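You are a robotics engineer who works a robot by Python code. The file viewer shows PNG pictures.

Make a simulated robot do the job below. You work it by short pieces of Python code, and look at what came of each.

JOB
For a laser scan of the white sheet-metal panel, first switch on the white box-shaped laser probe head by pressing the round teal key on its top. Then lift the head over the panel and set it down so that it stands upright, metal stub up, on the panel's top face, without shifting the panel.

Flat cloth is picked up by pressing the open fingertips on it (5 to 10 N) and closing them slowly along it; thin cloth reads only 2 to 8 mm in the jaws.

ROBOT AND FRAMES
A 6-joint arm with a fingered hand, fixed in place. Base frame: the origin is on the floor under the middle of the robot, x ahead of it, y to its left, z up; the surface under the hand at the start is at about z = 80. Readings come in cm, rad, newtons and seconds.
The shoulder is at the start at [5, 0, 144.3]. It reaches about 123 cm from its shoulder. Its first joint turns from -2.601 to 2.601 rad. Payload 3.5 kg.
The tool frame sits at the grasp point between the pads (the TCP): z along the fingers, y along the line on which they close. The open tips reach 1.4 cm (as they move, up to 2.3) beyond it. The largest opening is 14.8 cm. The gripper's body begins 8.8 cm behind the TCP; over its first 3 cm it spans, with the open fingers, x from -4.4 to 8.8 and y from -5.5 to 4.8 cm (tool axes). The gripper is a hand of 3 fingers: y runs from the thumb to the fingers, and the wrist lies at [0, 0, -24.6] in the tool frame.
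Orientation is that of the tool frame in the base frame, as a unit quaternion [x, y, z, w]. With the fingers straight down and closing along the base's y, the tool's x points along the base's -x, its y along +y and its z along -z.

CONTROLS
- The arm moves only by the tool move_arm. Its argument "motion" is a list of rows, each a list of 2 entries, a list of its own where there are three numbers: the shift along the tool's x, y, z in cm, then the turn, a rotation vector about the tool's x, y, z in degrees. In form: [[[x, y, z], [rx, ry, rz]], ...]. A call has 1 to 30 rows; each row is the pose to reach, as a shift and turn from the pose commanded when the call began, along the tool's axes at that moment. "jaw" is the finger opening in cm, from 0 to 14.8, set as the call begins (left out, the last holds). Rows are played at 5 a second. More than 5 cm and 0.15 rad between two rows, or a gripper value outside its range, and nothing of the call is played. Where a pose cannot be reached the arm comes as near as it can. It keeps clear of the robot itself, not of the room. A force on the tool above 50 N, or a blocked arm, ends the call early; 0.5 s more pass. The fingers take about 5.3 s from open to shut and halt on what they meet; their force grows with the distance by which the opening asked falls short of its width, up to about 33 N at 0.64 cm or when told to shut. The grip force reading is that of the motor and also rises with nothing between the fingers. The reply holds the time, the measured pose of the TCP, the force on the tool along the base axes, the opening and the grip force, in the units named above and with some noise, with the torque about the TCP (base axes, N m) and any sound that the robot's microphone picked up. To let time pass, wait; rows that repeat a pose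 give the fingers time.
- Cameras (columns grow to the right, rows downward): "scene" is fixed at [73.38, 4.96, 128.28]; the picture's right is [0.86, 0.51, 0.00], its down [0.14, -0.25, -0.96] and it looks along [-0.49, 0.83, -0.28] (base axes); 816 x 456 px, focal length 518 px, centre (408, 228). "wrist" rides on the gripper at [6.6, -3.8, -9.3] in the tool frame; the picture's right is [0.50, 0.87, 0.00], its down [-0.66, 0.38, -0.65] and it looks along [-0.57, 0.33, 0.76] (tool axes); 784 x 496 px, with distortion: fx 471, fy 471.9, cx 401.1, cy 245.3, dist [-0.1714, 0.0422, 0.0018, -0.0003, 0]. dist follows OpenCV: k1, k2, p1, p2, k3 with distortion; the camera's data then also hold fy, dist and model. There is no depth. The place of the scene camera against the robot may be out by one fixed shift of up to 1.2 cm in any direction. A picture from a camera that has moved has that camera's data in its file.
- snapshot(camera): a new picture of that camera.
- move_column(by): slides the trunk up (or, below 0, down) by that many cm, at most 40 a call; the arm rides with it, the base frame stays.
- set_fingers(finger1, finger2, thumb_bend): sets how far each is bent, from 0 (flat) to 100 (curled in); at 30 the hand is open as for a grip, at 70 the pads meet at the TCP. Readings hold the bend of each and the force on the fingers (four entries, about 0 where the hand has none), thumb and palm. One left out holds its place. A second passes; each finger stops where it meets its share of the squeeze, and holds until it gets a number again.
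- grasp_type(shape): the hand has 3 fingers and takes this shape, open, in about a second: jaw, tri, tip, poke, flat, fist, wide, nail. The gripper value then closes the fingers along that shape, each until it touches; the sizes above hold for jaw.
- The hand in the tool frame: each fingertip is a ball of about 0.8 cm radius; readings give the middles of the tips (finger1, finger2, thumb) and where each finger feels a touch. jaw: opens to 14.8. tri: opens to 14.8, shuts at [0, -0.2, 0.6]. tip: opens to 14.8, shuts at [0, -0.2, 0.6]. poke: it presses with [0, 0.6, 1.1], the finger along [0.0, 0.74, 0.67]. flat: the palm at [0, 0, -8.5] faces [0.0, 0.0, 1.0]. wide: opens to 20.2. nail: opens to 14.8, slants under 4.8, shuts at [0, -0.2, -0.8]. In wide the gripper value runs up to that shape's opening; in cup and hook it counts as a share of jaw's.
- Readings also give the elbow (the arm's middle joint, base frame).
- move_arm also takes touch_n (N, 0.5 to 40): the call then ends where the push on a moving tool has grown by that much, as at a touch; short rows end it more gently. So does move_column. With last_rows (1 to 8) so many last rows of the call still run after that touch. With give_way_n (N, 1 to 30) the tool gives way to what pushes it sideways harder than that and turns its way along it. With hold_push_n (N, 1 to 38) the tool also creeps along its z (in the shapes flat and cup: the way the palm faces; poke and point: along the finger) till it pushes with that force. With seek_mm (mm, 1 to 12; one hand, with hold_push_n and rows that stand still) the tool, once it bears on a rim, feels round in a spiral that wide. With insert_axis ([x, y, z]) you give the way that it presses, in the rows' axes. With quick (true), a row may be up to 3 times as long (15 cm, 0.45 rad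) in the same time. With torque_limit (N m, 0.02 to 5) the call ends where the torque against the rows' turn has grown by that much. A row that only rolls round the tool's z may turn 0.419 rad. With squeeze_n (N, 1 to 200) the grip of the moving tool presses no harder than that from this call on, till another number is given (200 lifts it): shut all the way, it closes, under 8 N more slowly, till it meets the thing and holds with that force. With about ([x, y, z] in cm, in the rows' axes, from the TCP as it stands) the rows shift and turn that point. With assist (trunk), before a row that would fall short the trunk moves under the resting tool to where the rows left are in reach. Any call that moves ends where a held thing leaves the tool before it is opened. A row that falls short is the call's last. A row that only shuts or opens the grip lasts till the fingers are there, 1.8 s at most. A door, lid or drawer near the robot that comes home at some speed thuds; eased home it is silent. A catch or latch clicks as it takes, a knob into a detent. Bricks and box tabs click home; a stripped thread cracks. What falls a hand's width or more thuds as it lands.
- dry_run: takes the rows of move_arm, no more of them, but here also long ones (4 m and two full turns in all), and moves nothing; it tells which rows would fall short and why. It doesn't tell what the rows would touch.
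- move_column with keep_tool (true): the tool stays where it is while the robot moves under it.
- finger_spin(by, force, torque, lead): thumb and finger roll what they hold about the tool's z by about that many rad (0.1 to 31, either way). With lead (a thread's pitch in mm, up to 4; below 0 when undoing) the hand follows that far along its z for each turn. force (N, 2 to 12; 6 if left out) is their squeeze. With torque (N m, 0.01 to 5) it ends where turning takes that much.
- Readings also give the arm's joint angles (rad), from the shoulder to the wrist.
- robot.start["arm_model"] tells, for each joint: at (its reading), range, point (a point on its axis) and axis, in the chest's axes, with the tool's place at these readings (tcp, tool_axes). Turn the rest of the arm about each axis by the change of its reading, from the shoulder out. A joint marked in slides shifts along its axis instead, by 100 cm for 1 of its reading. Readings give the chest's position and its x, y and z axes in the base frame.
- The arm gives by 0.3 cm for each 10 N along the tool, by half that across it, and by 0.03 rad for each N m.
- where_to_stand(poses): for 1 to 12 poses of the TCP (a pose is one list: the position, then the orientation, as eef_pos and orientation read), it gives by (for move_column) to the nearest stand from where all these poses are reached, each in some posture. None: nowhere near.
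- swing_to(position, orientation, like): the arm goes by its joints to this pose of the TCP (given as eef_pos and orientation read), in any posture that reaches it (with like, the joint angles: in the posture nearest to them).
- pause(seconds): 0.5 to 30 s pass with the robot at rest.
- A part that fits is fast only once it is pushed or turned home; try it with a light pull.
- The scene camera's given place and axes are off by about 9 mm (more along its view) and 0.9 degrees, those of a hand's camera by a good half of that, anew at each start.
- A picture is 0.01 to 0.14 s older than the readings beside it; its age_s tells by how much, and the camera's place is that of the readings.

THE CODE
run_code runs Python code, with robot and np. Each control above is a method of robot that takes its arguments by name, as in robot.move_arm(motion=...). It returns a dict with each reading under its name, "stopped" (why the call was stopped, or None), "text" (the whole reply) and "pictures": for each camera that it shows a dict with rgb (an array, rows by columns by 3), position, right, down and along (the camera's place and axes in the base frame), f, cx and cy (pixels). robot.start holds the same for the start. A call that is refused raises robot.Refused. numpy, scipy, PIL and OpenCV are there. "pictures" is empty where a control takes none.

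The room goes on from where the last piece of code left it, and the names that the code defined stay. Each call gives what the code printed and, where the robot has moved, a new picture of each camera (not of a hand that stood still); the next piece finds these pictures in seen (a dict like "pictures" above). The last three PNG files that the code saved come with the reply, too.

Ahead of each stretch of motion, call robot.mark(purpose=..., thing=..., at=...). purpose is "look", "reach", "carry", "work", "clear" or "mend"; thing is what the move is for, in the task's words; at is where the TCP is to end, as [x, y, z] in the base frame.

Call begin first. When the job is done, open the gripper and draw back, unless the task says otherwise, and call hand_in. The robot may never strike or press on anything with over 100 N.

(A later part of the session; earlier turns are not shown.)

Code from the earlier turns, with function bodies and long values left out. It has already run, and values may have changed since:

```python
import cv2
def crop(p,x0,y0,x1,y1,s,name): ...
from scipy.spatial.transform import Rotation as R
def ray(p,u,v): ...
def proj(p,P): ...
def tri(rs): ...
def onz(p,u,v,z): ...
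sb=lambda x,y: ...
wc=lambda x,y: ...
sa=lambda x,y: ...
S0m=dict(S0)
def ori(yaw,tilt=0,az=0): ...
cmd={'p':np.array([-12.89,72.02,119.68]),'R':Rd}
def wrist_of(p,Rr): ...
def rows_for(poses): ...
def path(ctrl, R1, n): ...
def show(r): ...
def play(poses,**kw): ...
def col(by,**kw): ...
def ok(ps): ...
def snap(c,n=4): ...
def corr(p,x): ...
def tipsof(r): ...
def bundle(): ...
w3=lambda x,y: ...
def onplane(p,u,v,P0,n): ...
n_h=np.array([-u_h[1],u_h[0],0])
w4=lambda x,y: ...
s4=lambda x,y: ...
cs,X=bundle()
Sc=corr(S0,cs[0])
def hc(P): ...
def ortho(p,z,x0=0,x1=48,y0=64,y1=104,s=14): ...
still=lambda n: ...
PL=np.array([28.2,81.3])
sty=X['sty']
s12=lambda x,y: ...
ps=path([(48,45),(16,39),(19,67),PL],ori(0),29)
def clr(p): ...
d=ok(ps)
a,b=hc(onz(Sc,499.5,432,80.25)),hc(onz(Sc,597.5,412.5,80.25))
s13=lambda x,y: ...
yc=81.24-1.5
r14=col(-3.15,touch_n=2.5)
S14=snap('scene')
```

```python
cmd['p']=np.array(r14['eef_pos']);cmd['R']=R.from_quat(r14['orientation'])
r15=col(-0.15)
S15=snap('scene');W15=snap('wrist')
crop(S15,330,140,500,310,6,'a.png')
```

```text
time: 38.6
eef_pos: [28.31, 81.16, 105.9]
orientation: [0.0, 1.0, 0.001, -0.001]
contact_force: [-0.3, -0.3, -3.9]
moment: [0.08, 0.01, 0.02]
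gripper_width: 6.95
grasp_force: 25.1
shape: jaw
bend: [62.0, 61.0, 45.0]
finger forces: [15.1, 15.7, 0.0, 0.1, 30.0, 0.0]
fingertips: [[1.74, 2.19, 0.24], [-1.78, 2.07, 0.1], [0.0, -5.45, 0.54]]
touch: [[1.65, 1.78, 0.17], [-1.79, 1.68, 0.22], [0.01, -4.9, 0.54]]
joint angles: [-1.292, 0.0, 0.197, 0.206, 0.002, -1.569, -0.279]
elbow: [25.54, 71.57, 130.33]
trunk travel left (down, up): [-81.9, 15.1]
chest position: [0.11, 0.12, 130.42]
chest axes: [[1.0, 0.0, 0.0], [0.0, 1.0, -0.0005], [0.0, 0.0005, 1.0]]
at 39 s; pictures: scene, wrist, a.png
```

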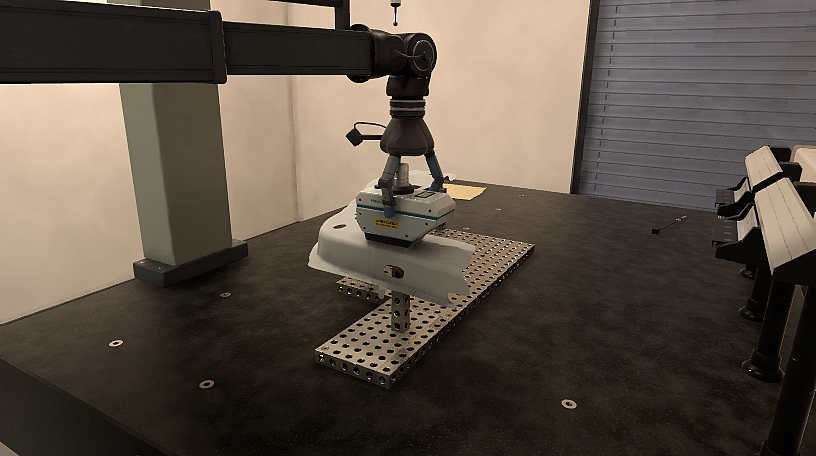

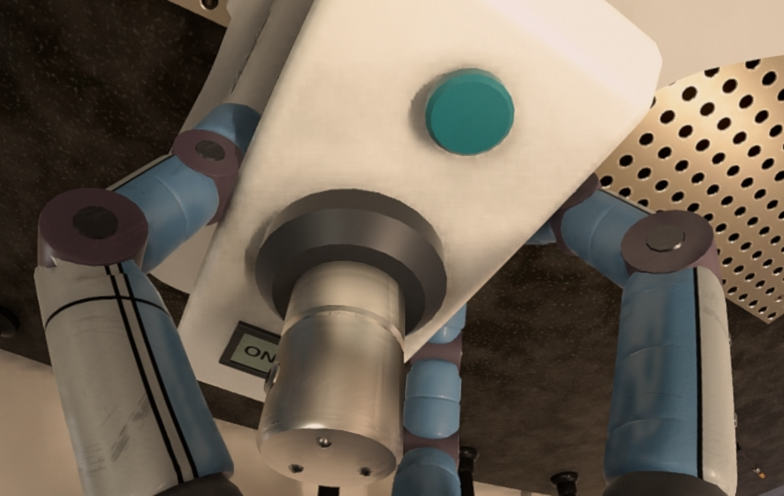

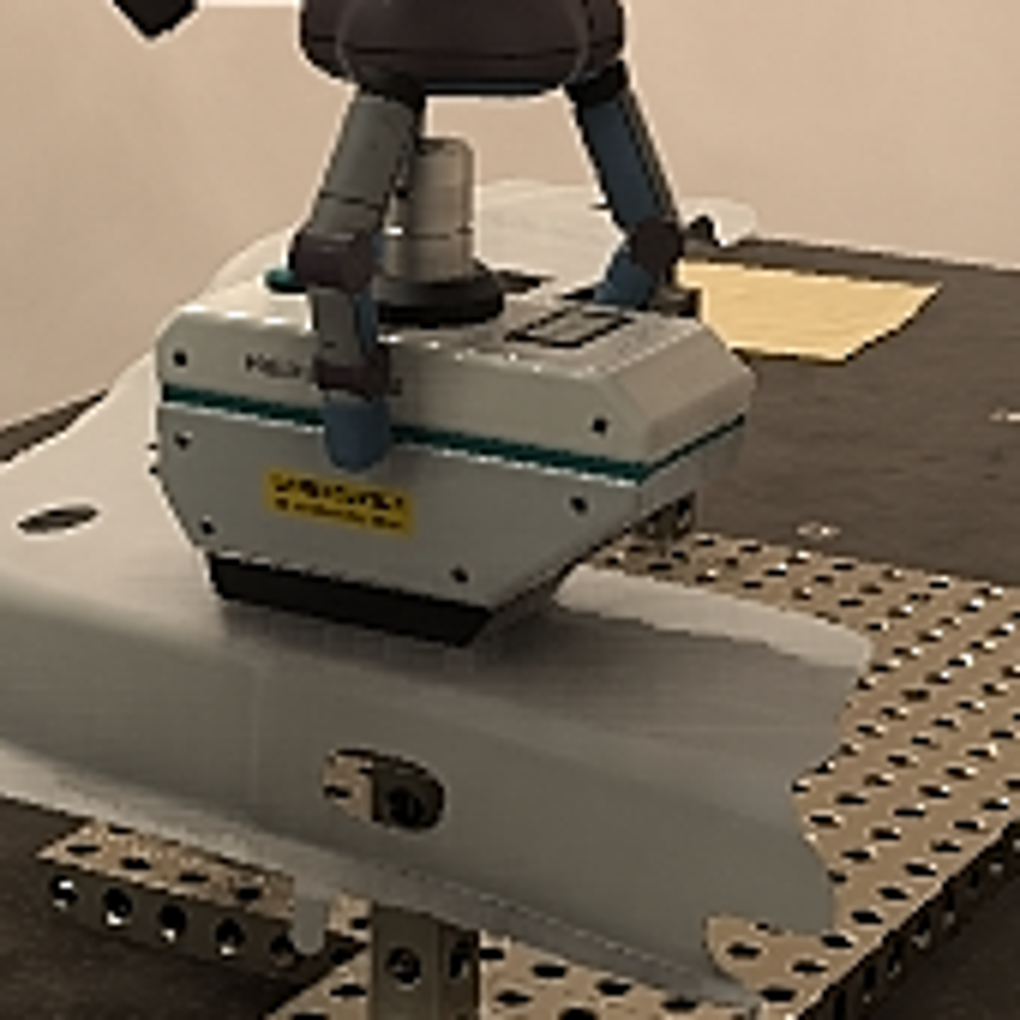

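```python
r16=col(-0.2)
S16=snap('scene');W16=snap('wrist')
crop(S16,330,140,500,310,6,'a.png')
```

```text
time: 39.5
eef_pos: [28.25, 81.03, 105.8]
orientation: [0.0, 1.0, 0.002, -0.001]
contact_force: [0.2, -1.1, 5.3]
moment: [0.11, -0.05, -0.03]
gripper_width: 6.97
grasp_force: 25.3
shape: jaw
bend: [62.0, 62.0, 45.0]
finger forces: [15.4, 15.2, 0.0, 0.1, 31.2, 0.0]
fingertips: [[1.59, 2.23, 0.02], [-1.73, 2.1, 0.09], [0.0, -5.45, 0.54]]
touch: [[1.64, 1.67, 0.1], [-1.67, 1.64, 0.21], [-0.01, -4.89, 0.5]]
joint angles: [-1.292, 0.0, 0.197, 0.206, 0.002, -1.569, -0.279]
elbow: [25.61, 71.49, 130.1]
trunk travel left (down, up): [-81.7, 15.3]
chest position: [0.04, -0.01, 130.36]
chest axes: [[1.0, -0.0001, 0.0002], [0.0001, 1.0, 0.0003], [-0.0002, -0.0003, 1.0]]
at 40 s; pictures: scene, wrist, a.png
```

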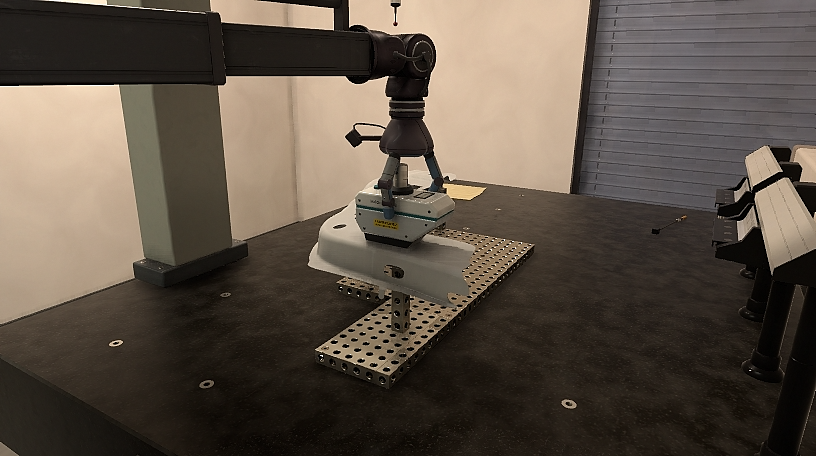

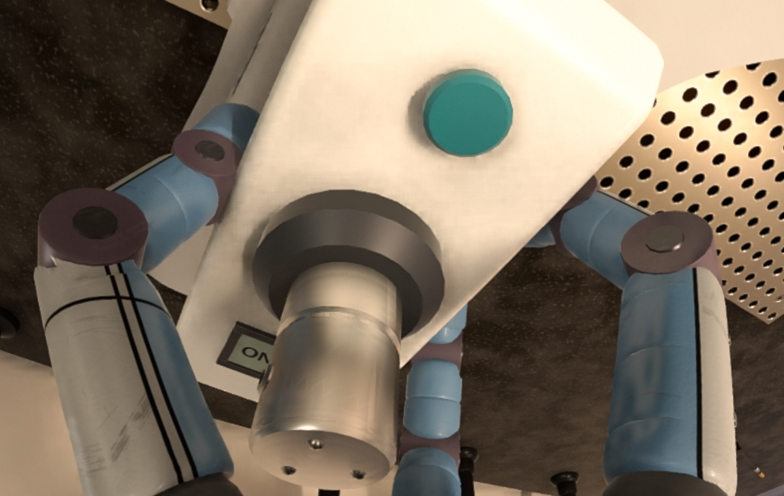

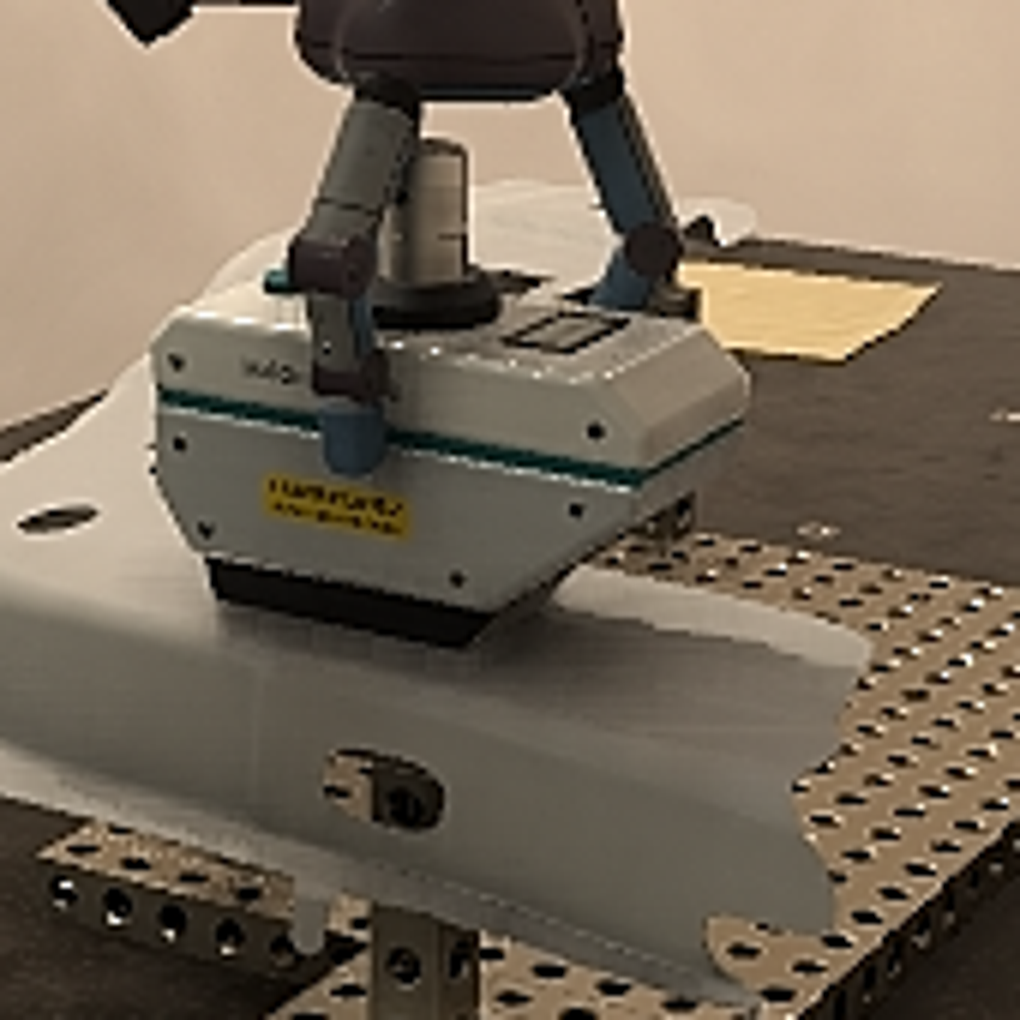

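```python
robot.mark(purpose='clear',thing='laser probe head',at=[28.2,81.2,116.8])
r17=play(still(1),jaw=14.8);print(r17['text'])
S17=snap('scene');W17=snap('wrist')
crop(S17,330,140,500,310,6,'a.png')
```

```text
{'stopped': None, 'time': 42.6, 'eef_pos': [28.25, 80.99, 105.88], 'orientation': [0.0, 1.0, 0.0, -0.001], 'contact_force': [0.3, -0.3, 0.2], 'moment': [0.02, -0.02, -0.02], 'gripper_width': 14.77, 'grasp_force': 0.1, 'finger forces': [0.0, 0.0, 0.1, 0.0, 0.0, 0.0], 'fingertips': [[7.05, 4.23, 0.58], [-7.14, 4.11, 0.64], [-0.03, -8.17, 0.55]]}
time: 42.6
eef_pos: [28.25, 80.99, 105.88]
orientation: [0.0, 1.0, 0.0, -0.001]
contact_force: [0.3, -0.3, 0.2]
mean force: [0.12, 0.1, -0.8]
moment: [0.02, -0.02, -0.02]
gripper_width: 14.77
grasp_force: 0.1
shape: jaw
bend: [30.0, 30.0, 30.0]
finger forces: [0.0, 0.0, 0.1, 0.0, 0.0, 0.0]
fingertips: [[7.05, 4.23, 0.58], [-7.14, 4.11, 0.64], [-0.03, -8.17, 0.55]]
joint angles: [-1.29, 0.0, 0.197, 0.206, 0.002, -1.571, -0.279]
elbow: [25.59, 71.83, 130.3]
joints allow a turn about the tool's z of: [3.142, -2.618]
trunk travel left (down, up): [-81.9, 15.1]
chest position: [-0.07, 0.07, 130.39]
chest axes: [[1.0, 0.0, 0.0001], [0.0, 1.0, -0.0002], [-0.0001, 0.0002, 1.0]]
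at 43 s; pictures: scene, wrist, a.png
```

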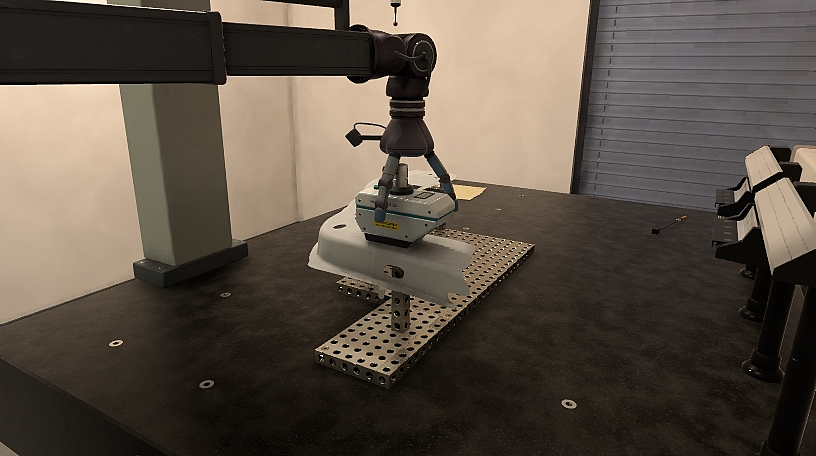

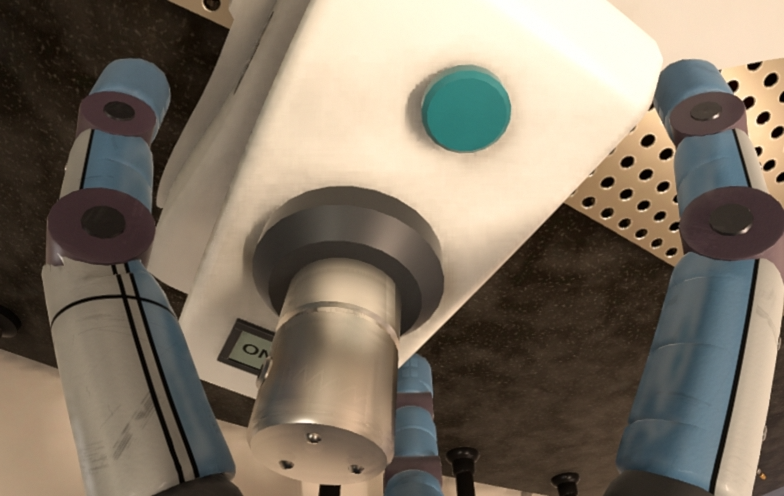

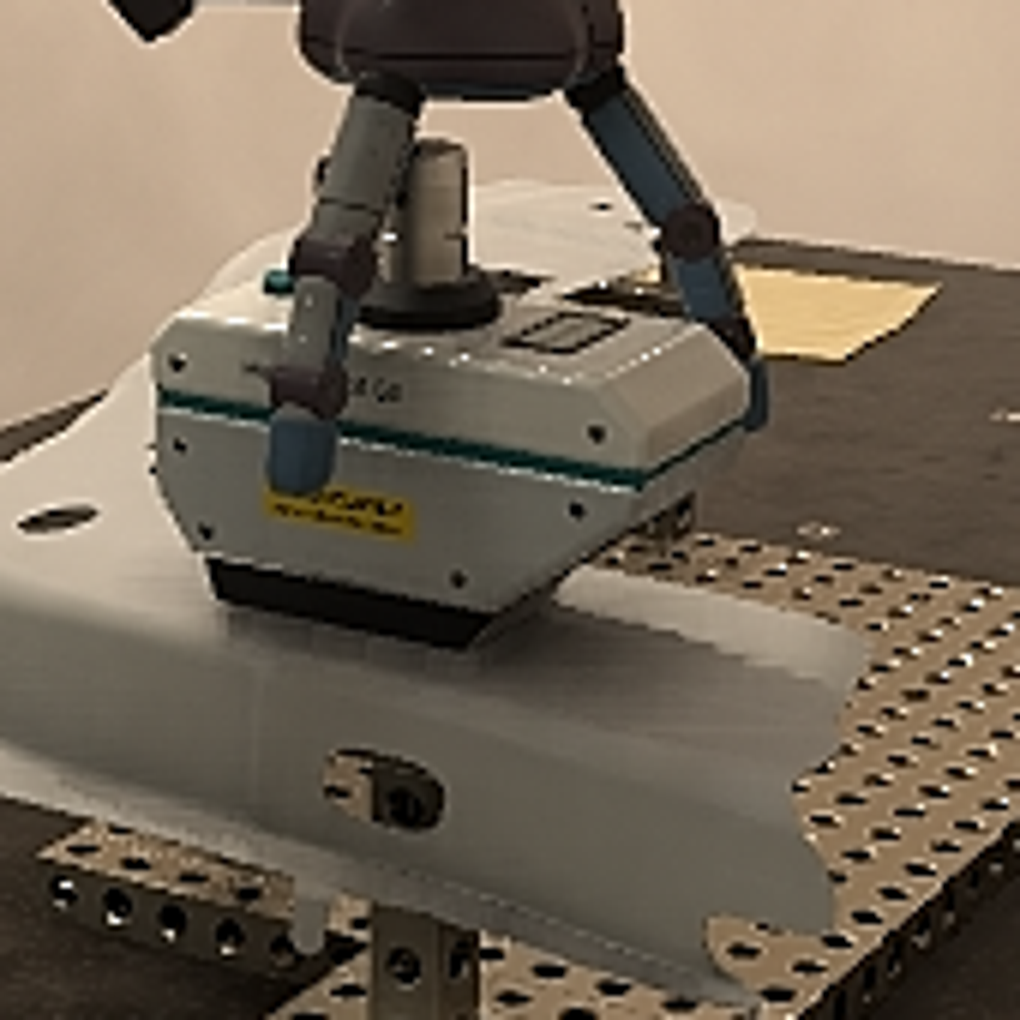

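```python
robot.mark(purpose='clear',thing='laser probe head',at=[10,72,116.9])
r18=col(11.0)
W18=snap('wrist');crop(W18,180,0,600,300,2.5,'c.png')
if r18['stopped'] is None:
    ps=path([(10,72)],cmd['R'],9)
    d=ok(ps);print(d)
    if d=='ok': r19=play(ps)
S19=snap('scene');W19=snap('wrist')
crop(S19,290,150,550,400,4,'a.png')
A=S0m['rgb'].mean(2).astype(np.float32);B=S19['rgb'].mean(2).astype(np.float32)
for nm,(x0,y0,x1,y1) in {'left corner':(300,215,352,280),'right end':(440,262,480,312),'side hole':(375,258,415,300),'far end':(425,168,462,184)}.items():
    M=np.eye(2,3,dtype=np.float32)
    c,M=cv2.findTransformECC(A[y0:y1,x0:x1].copy(),B[y0:y1,x0:x1].copy(),M,cv2.MOTION_TRANSLATION);print(nm,round(c,3),M[:,2])
```

```text
time: 44.4
eef_pos: [28.24, 81.22, 116.73]
orientation: [0.0, 1.0, 0.0, -0.001]
contact_force: [0.3, 0.1, 0.2]
moment: [0.0, -0.02, -0.01]
gripper_width: 14.77
grasp_force: 0.0
shape: jaw
bend: [30.0, 30.0, 30.0]
finger forces: [0.1, 0.0, 0.0, 0.0, 0.0, 0.0]
fingertips: [[7.05, 4.23, 0.58], [-7.14, 4.11, 0.64], [-0.03, -8.17, 0.55]]
joint angles: [-1.292, 0.0, 0.197, 0.206, 0.0, -1.571, -0.279]
elbow: [25.58, 71.51, 141.41]
trunk travel left (down, up): [-92.9, 4.1]
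chest position: [-0.07, 0.03, 141.41]
chest axes: [[1.0, 0.0, 0.0001], [0.0, 1.0, -0.0002], [-0.0001, 0.0002, 1.0]]
ok
{'stopped': None, 'time': 46.7, 'eef_pos': [9.97, 71.97, 116.78], 'orientation': [0.0, 1.0, 0.0, 0.0], 'contact_force': [1.0, 0.8, 0.5], 'moment': [0.01, 0.01, -0.02], 'gripper_width': 14.77, 'grasp_force': 0.1, 'finger forces': [0.2, 0.1, 0.0, 0.0, 0.0, 0.0], 'fingertips': [[7.11, 4.03, 0.63], [-7.14, 4.11, 0.64], [-0.03, -8.17, 0.55]]}
left corner 0.998 [-0.08  0.01]
right end 0.899 [ 0.04 -0.02]
side hole 0.949 [-0.05  0.09]
far end 1.0 [ 0.02 -0.01]
at 47 s; pictures: scene, wrist, c.png, a.png
```

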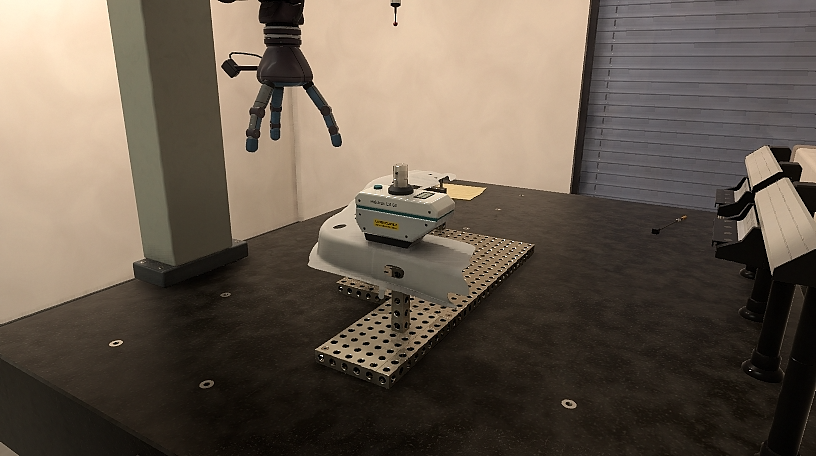

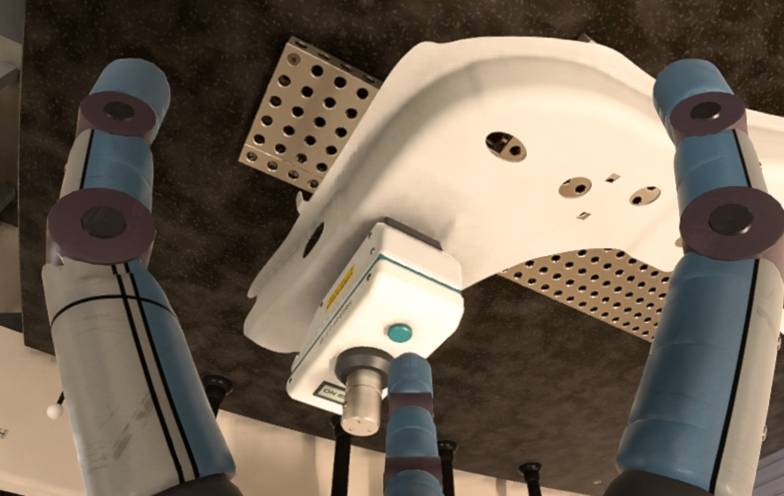

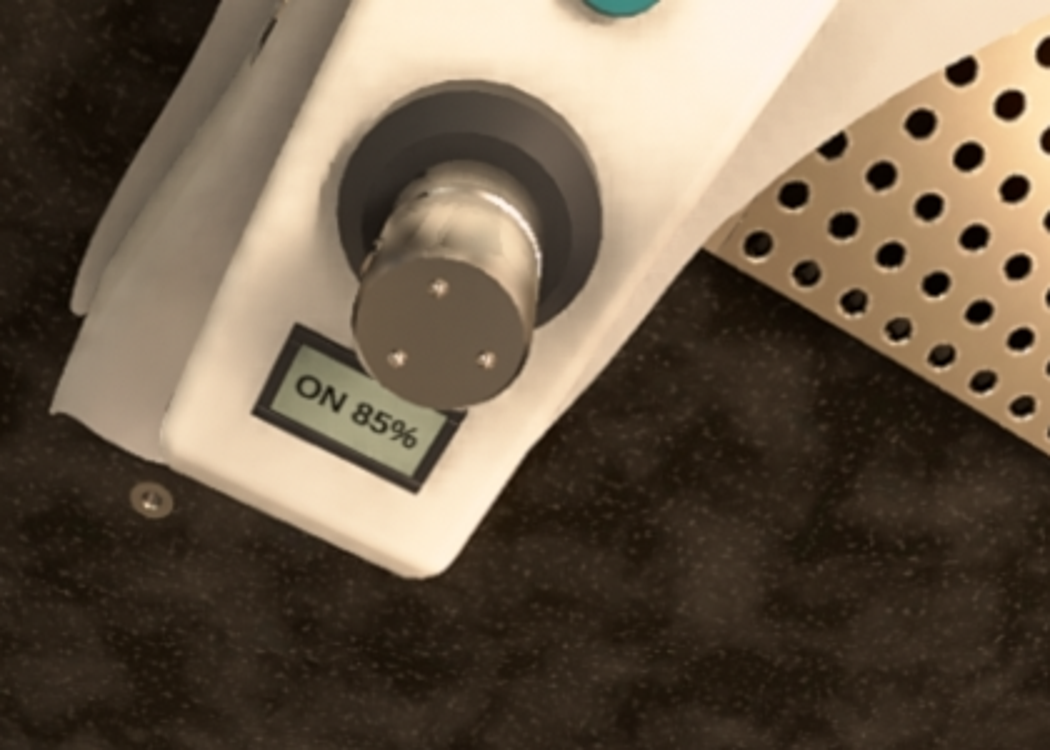

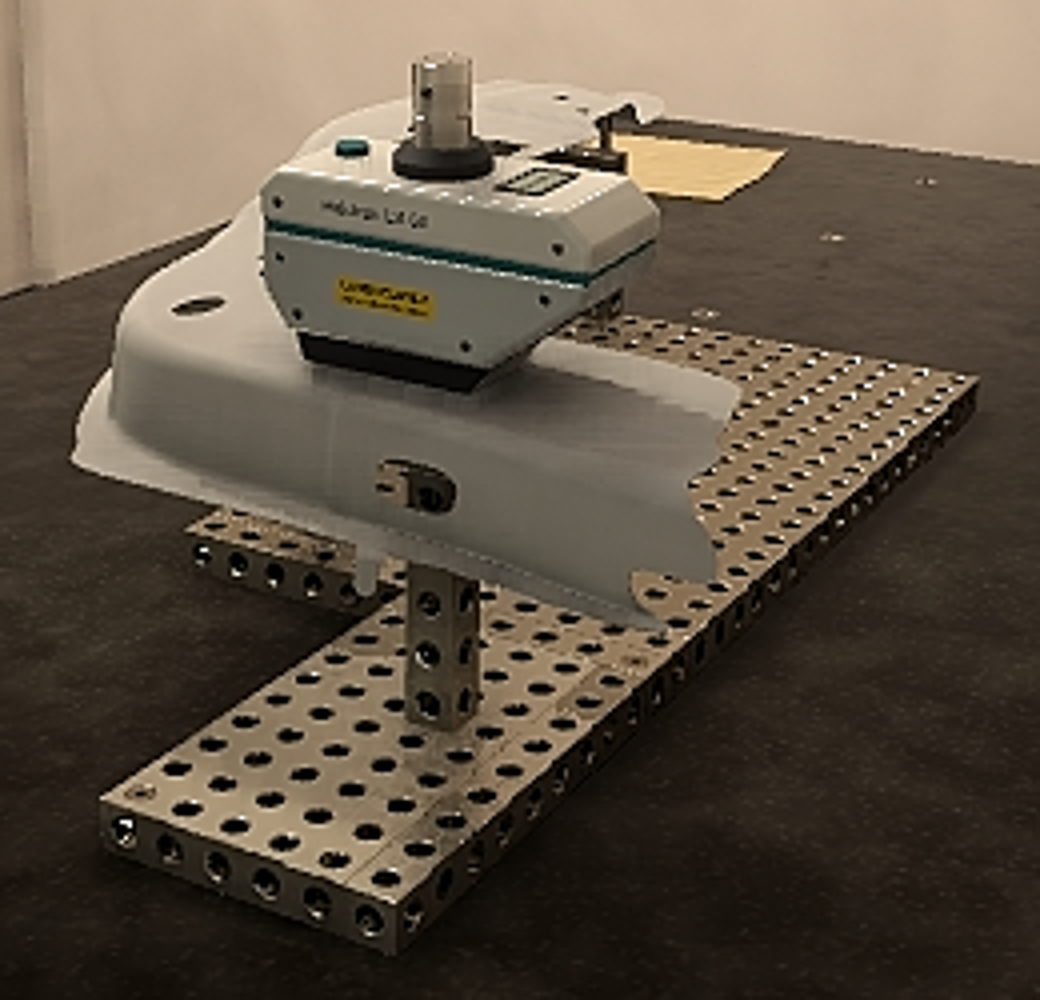

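Request:
hand_in()

```text
Handed in.
```

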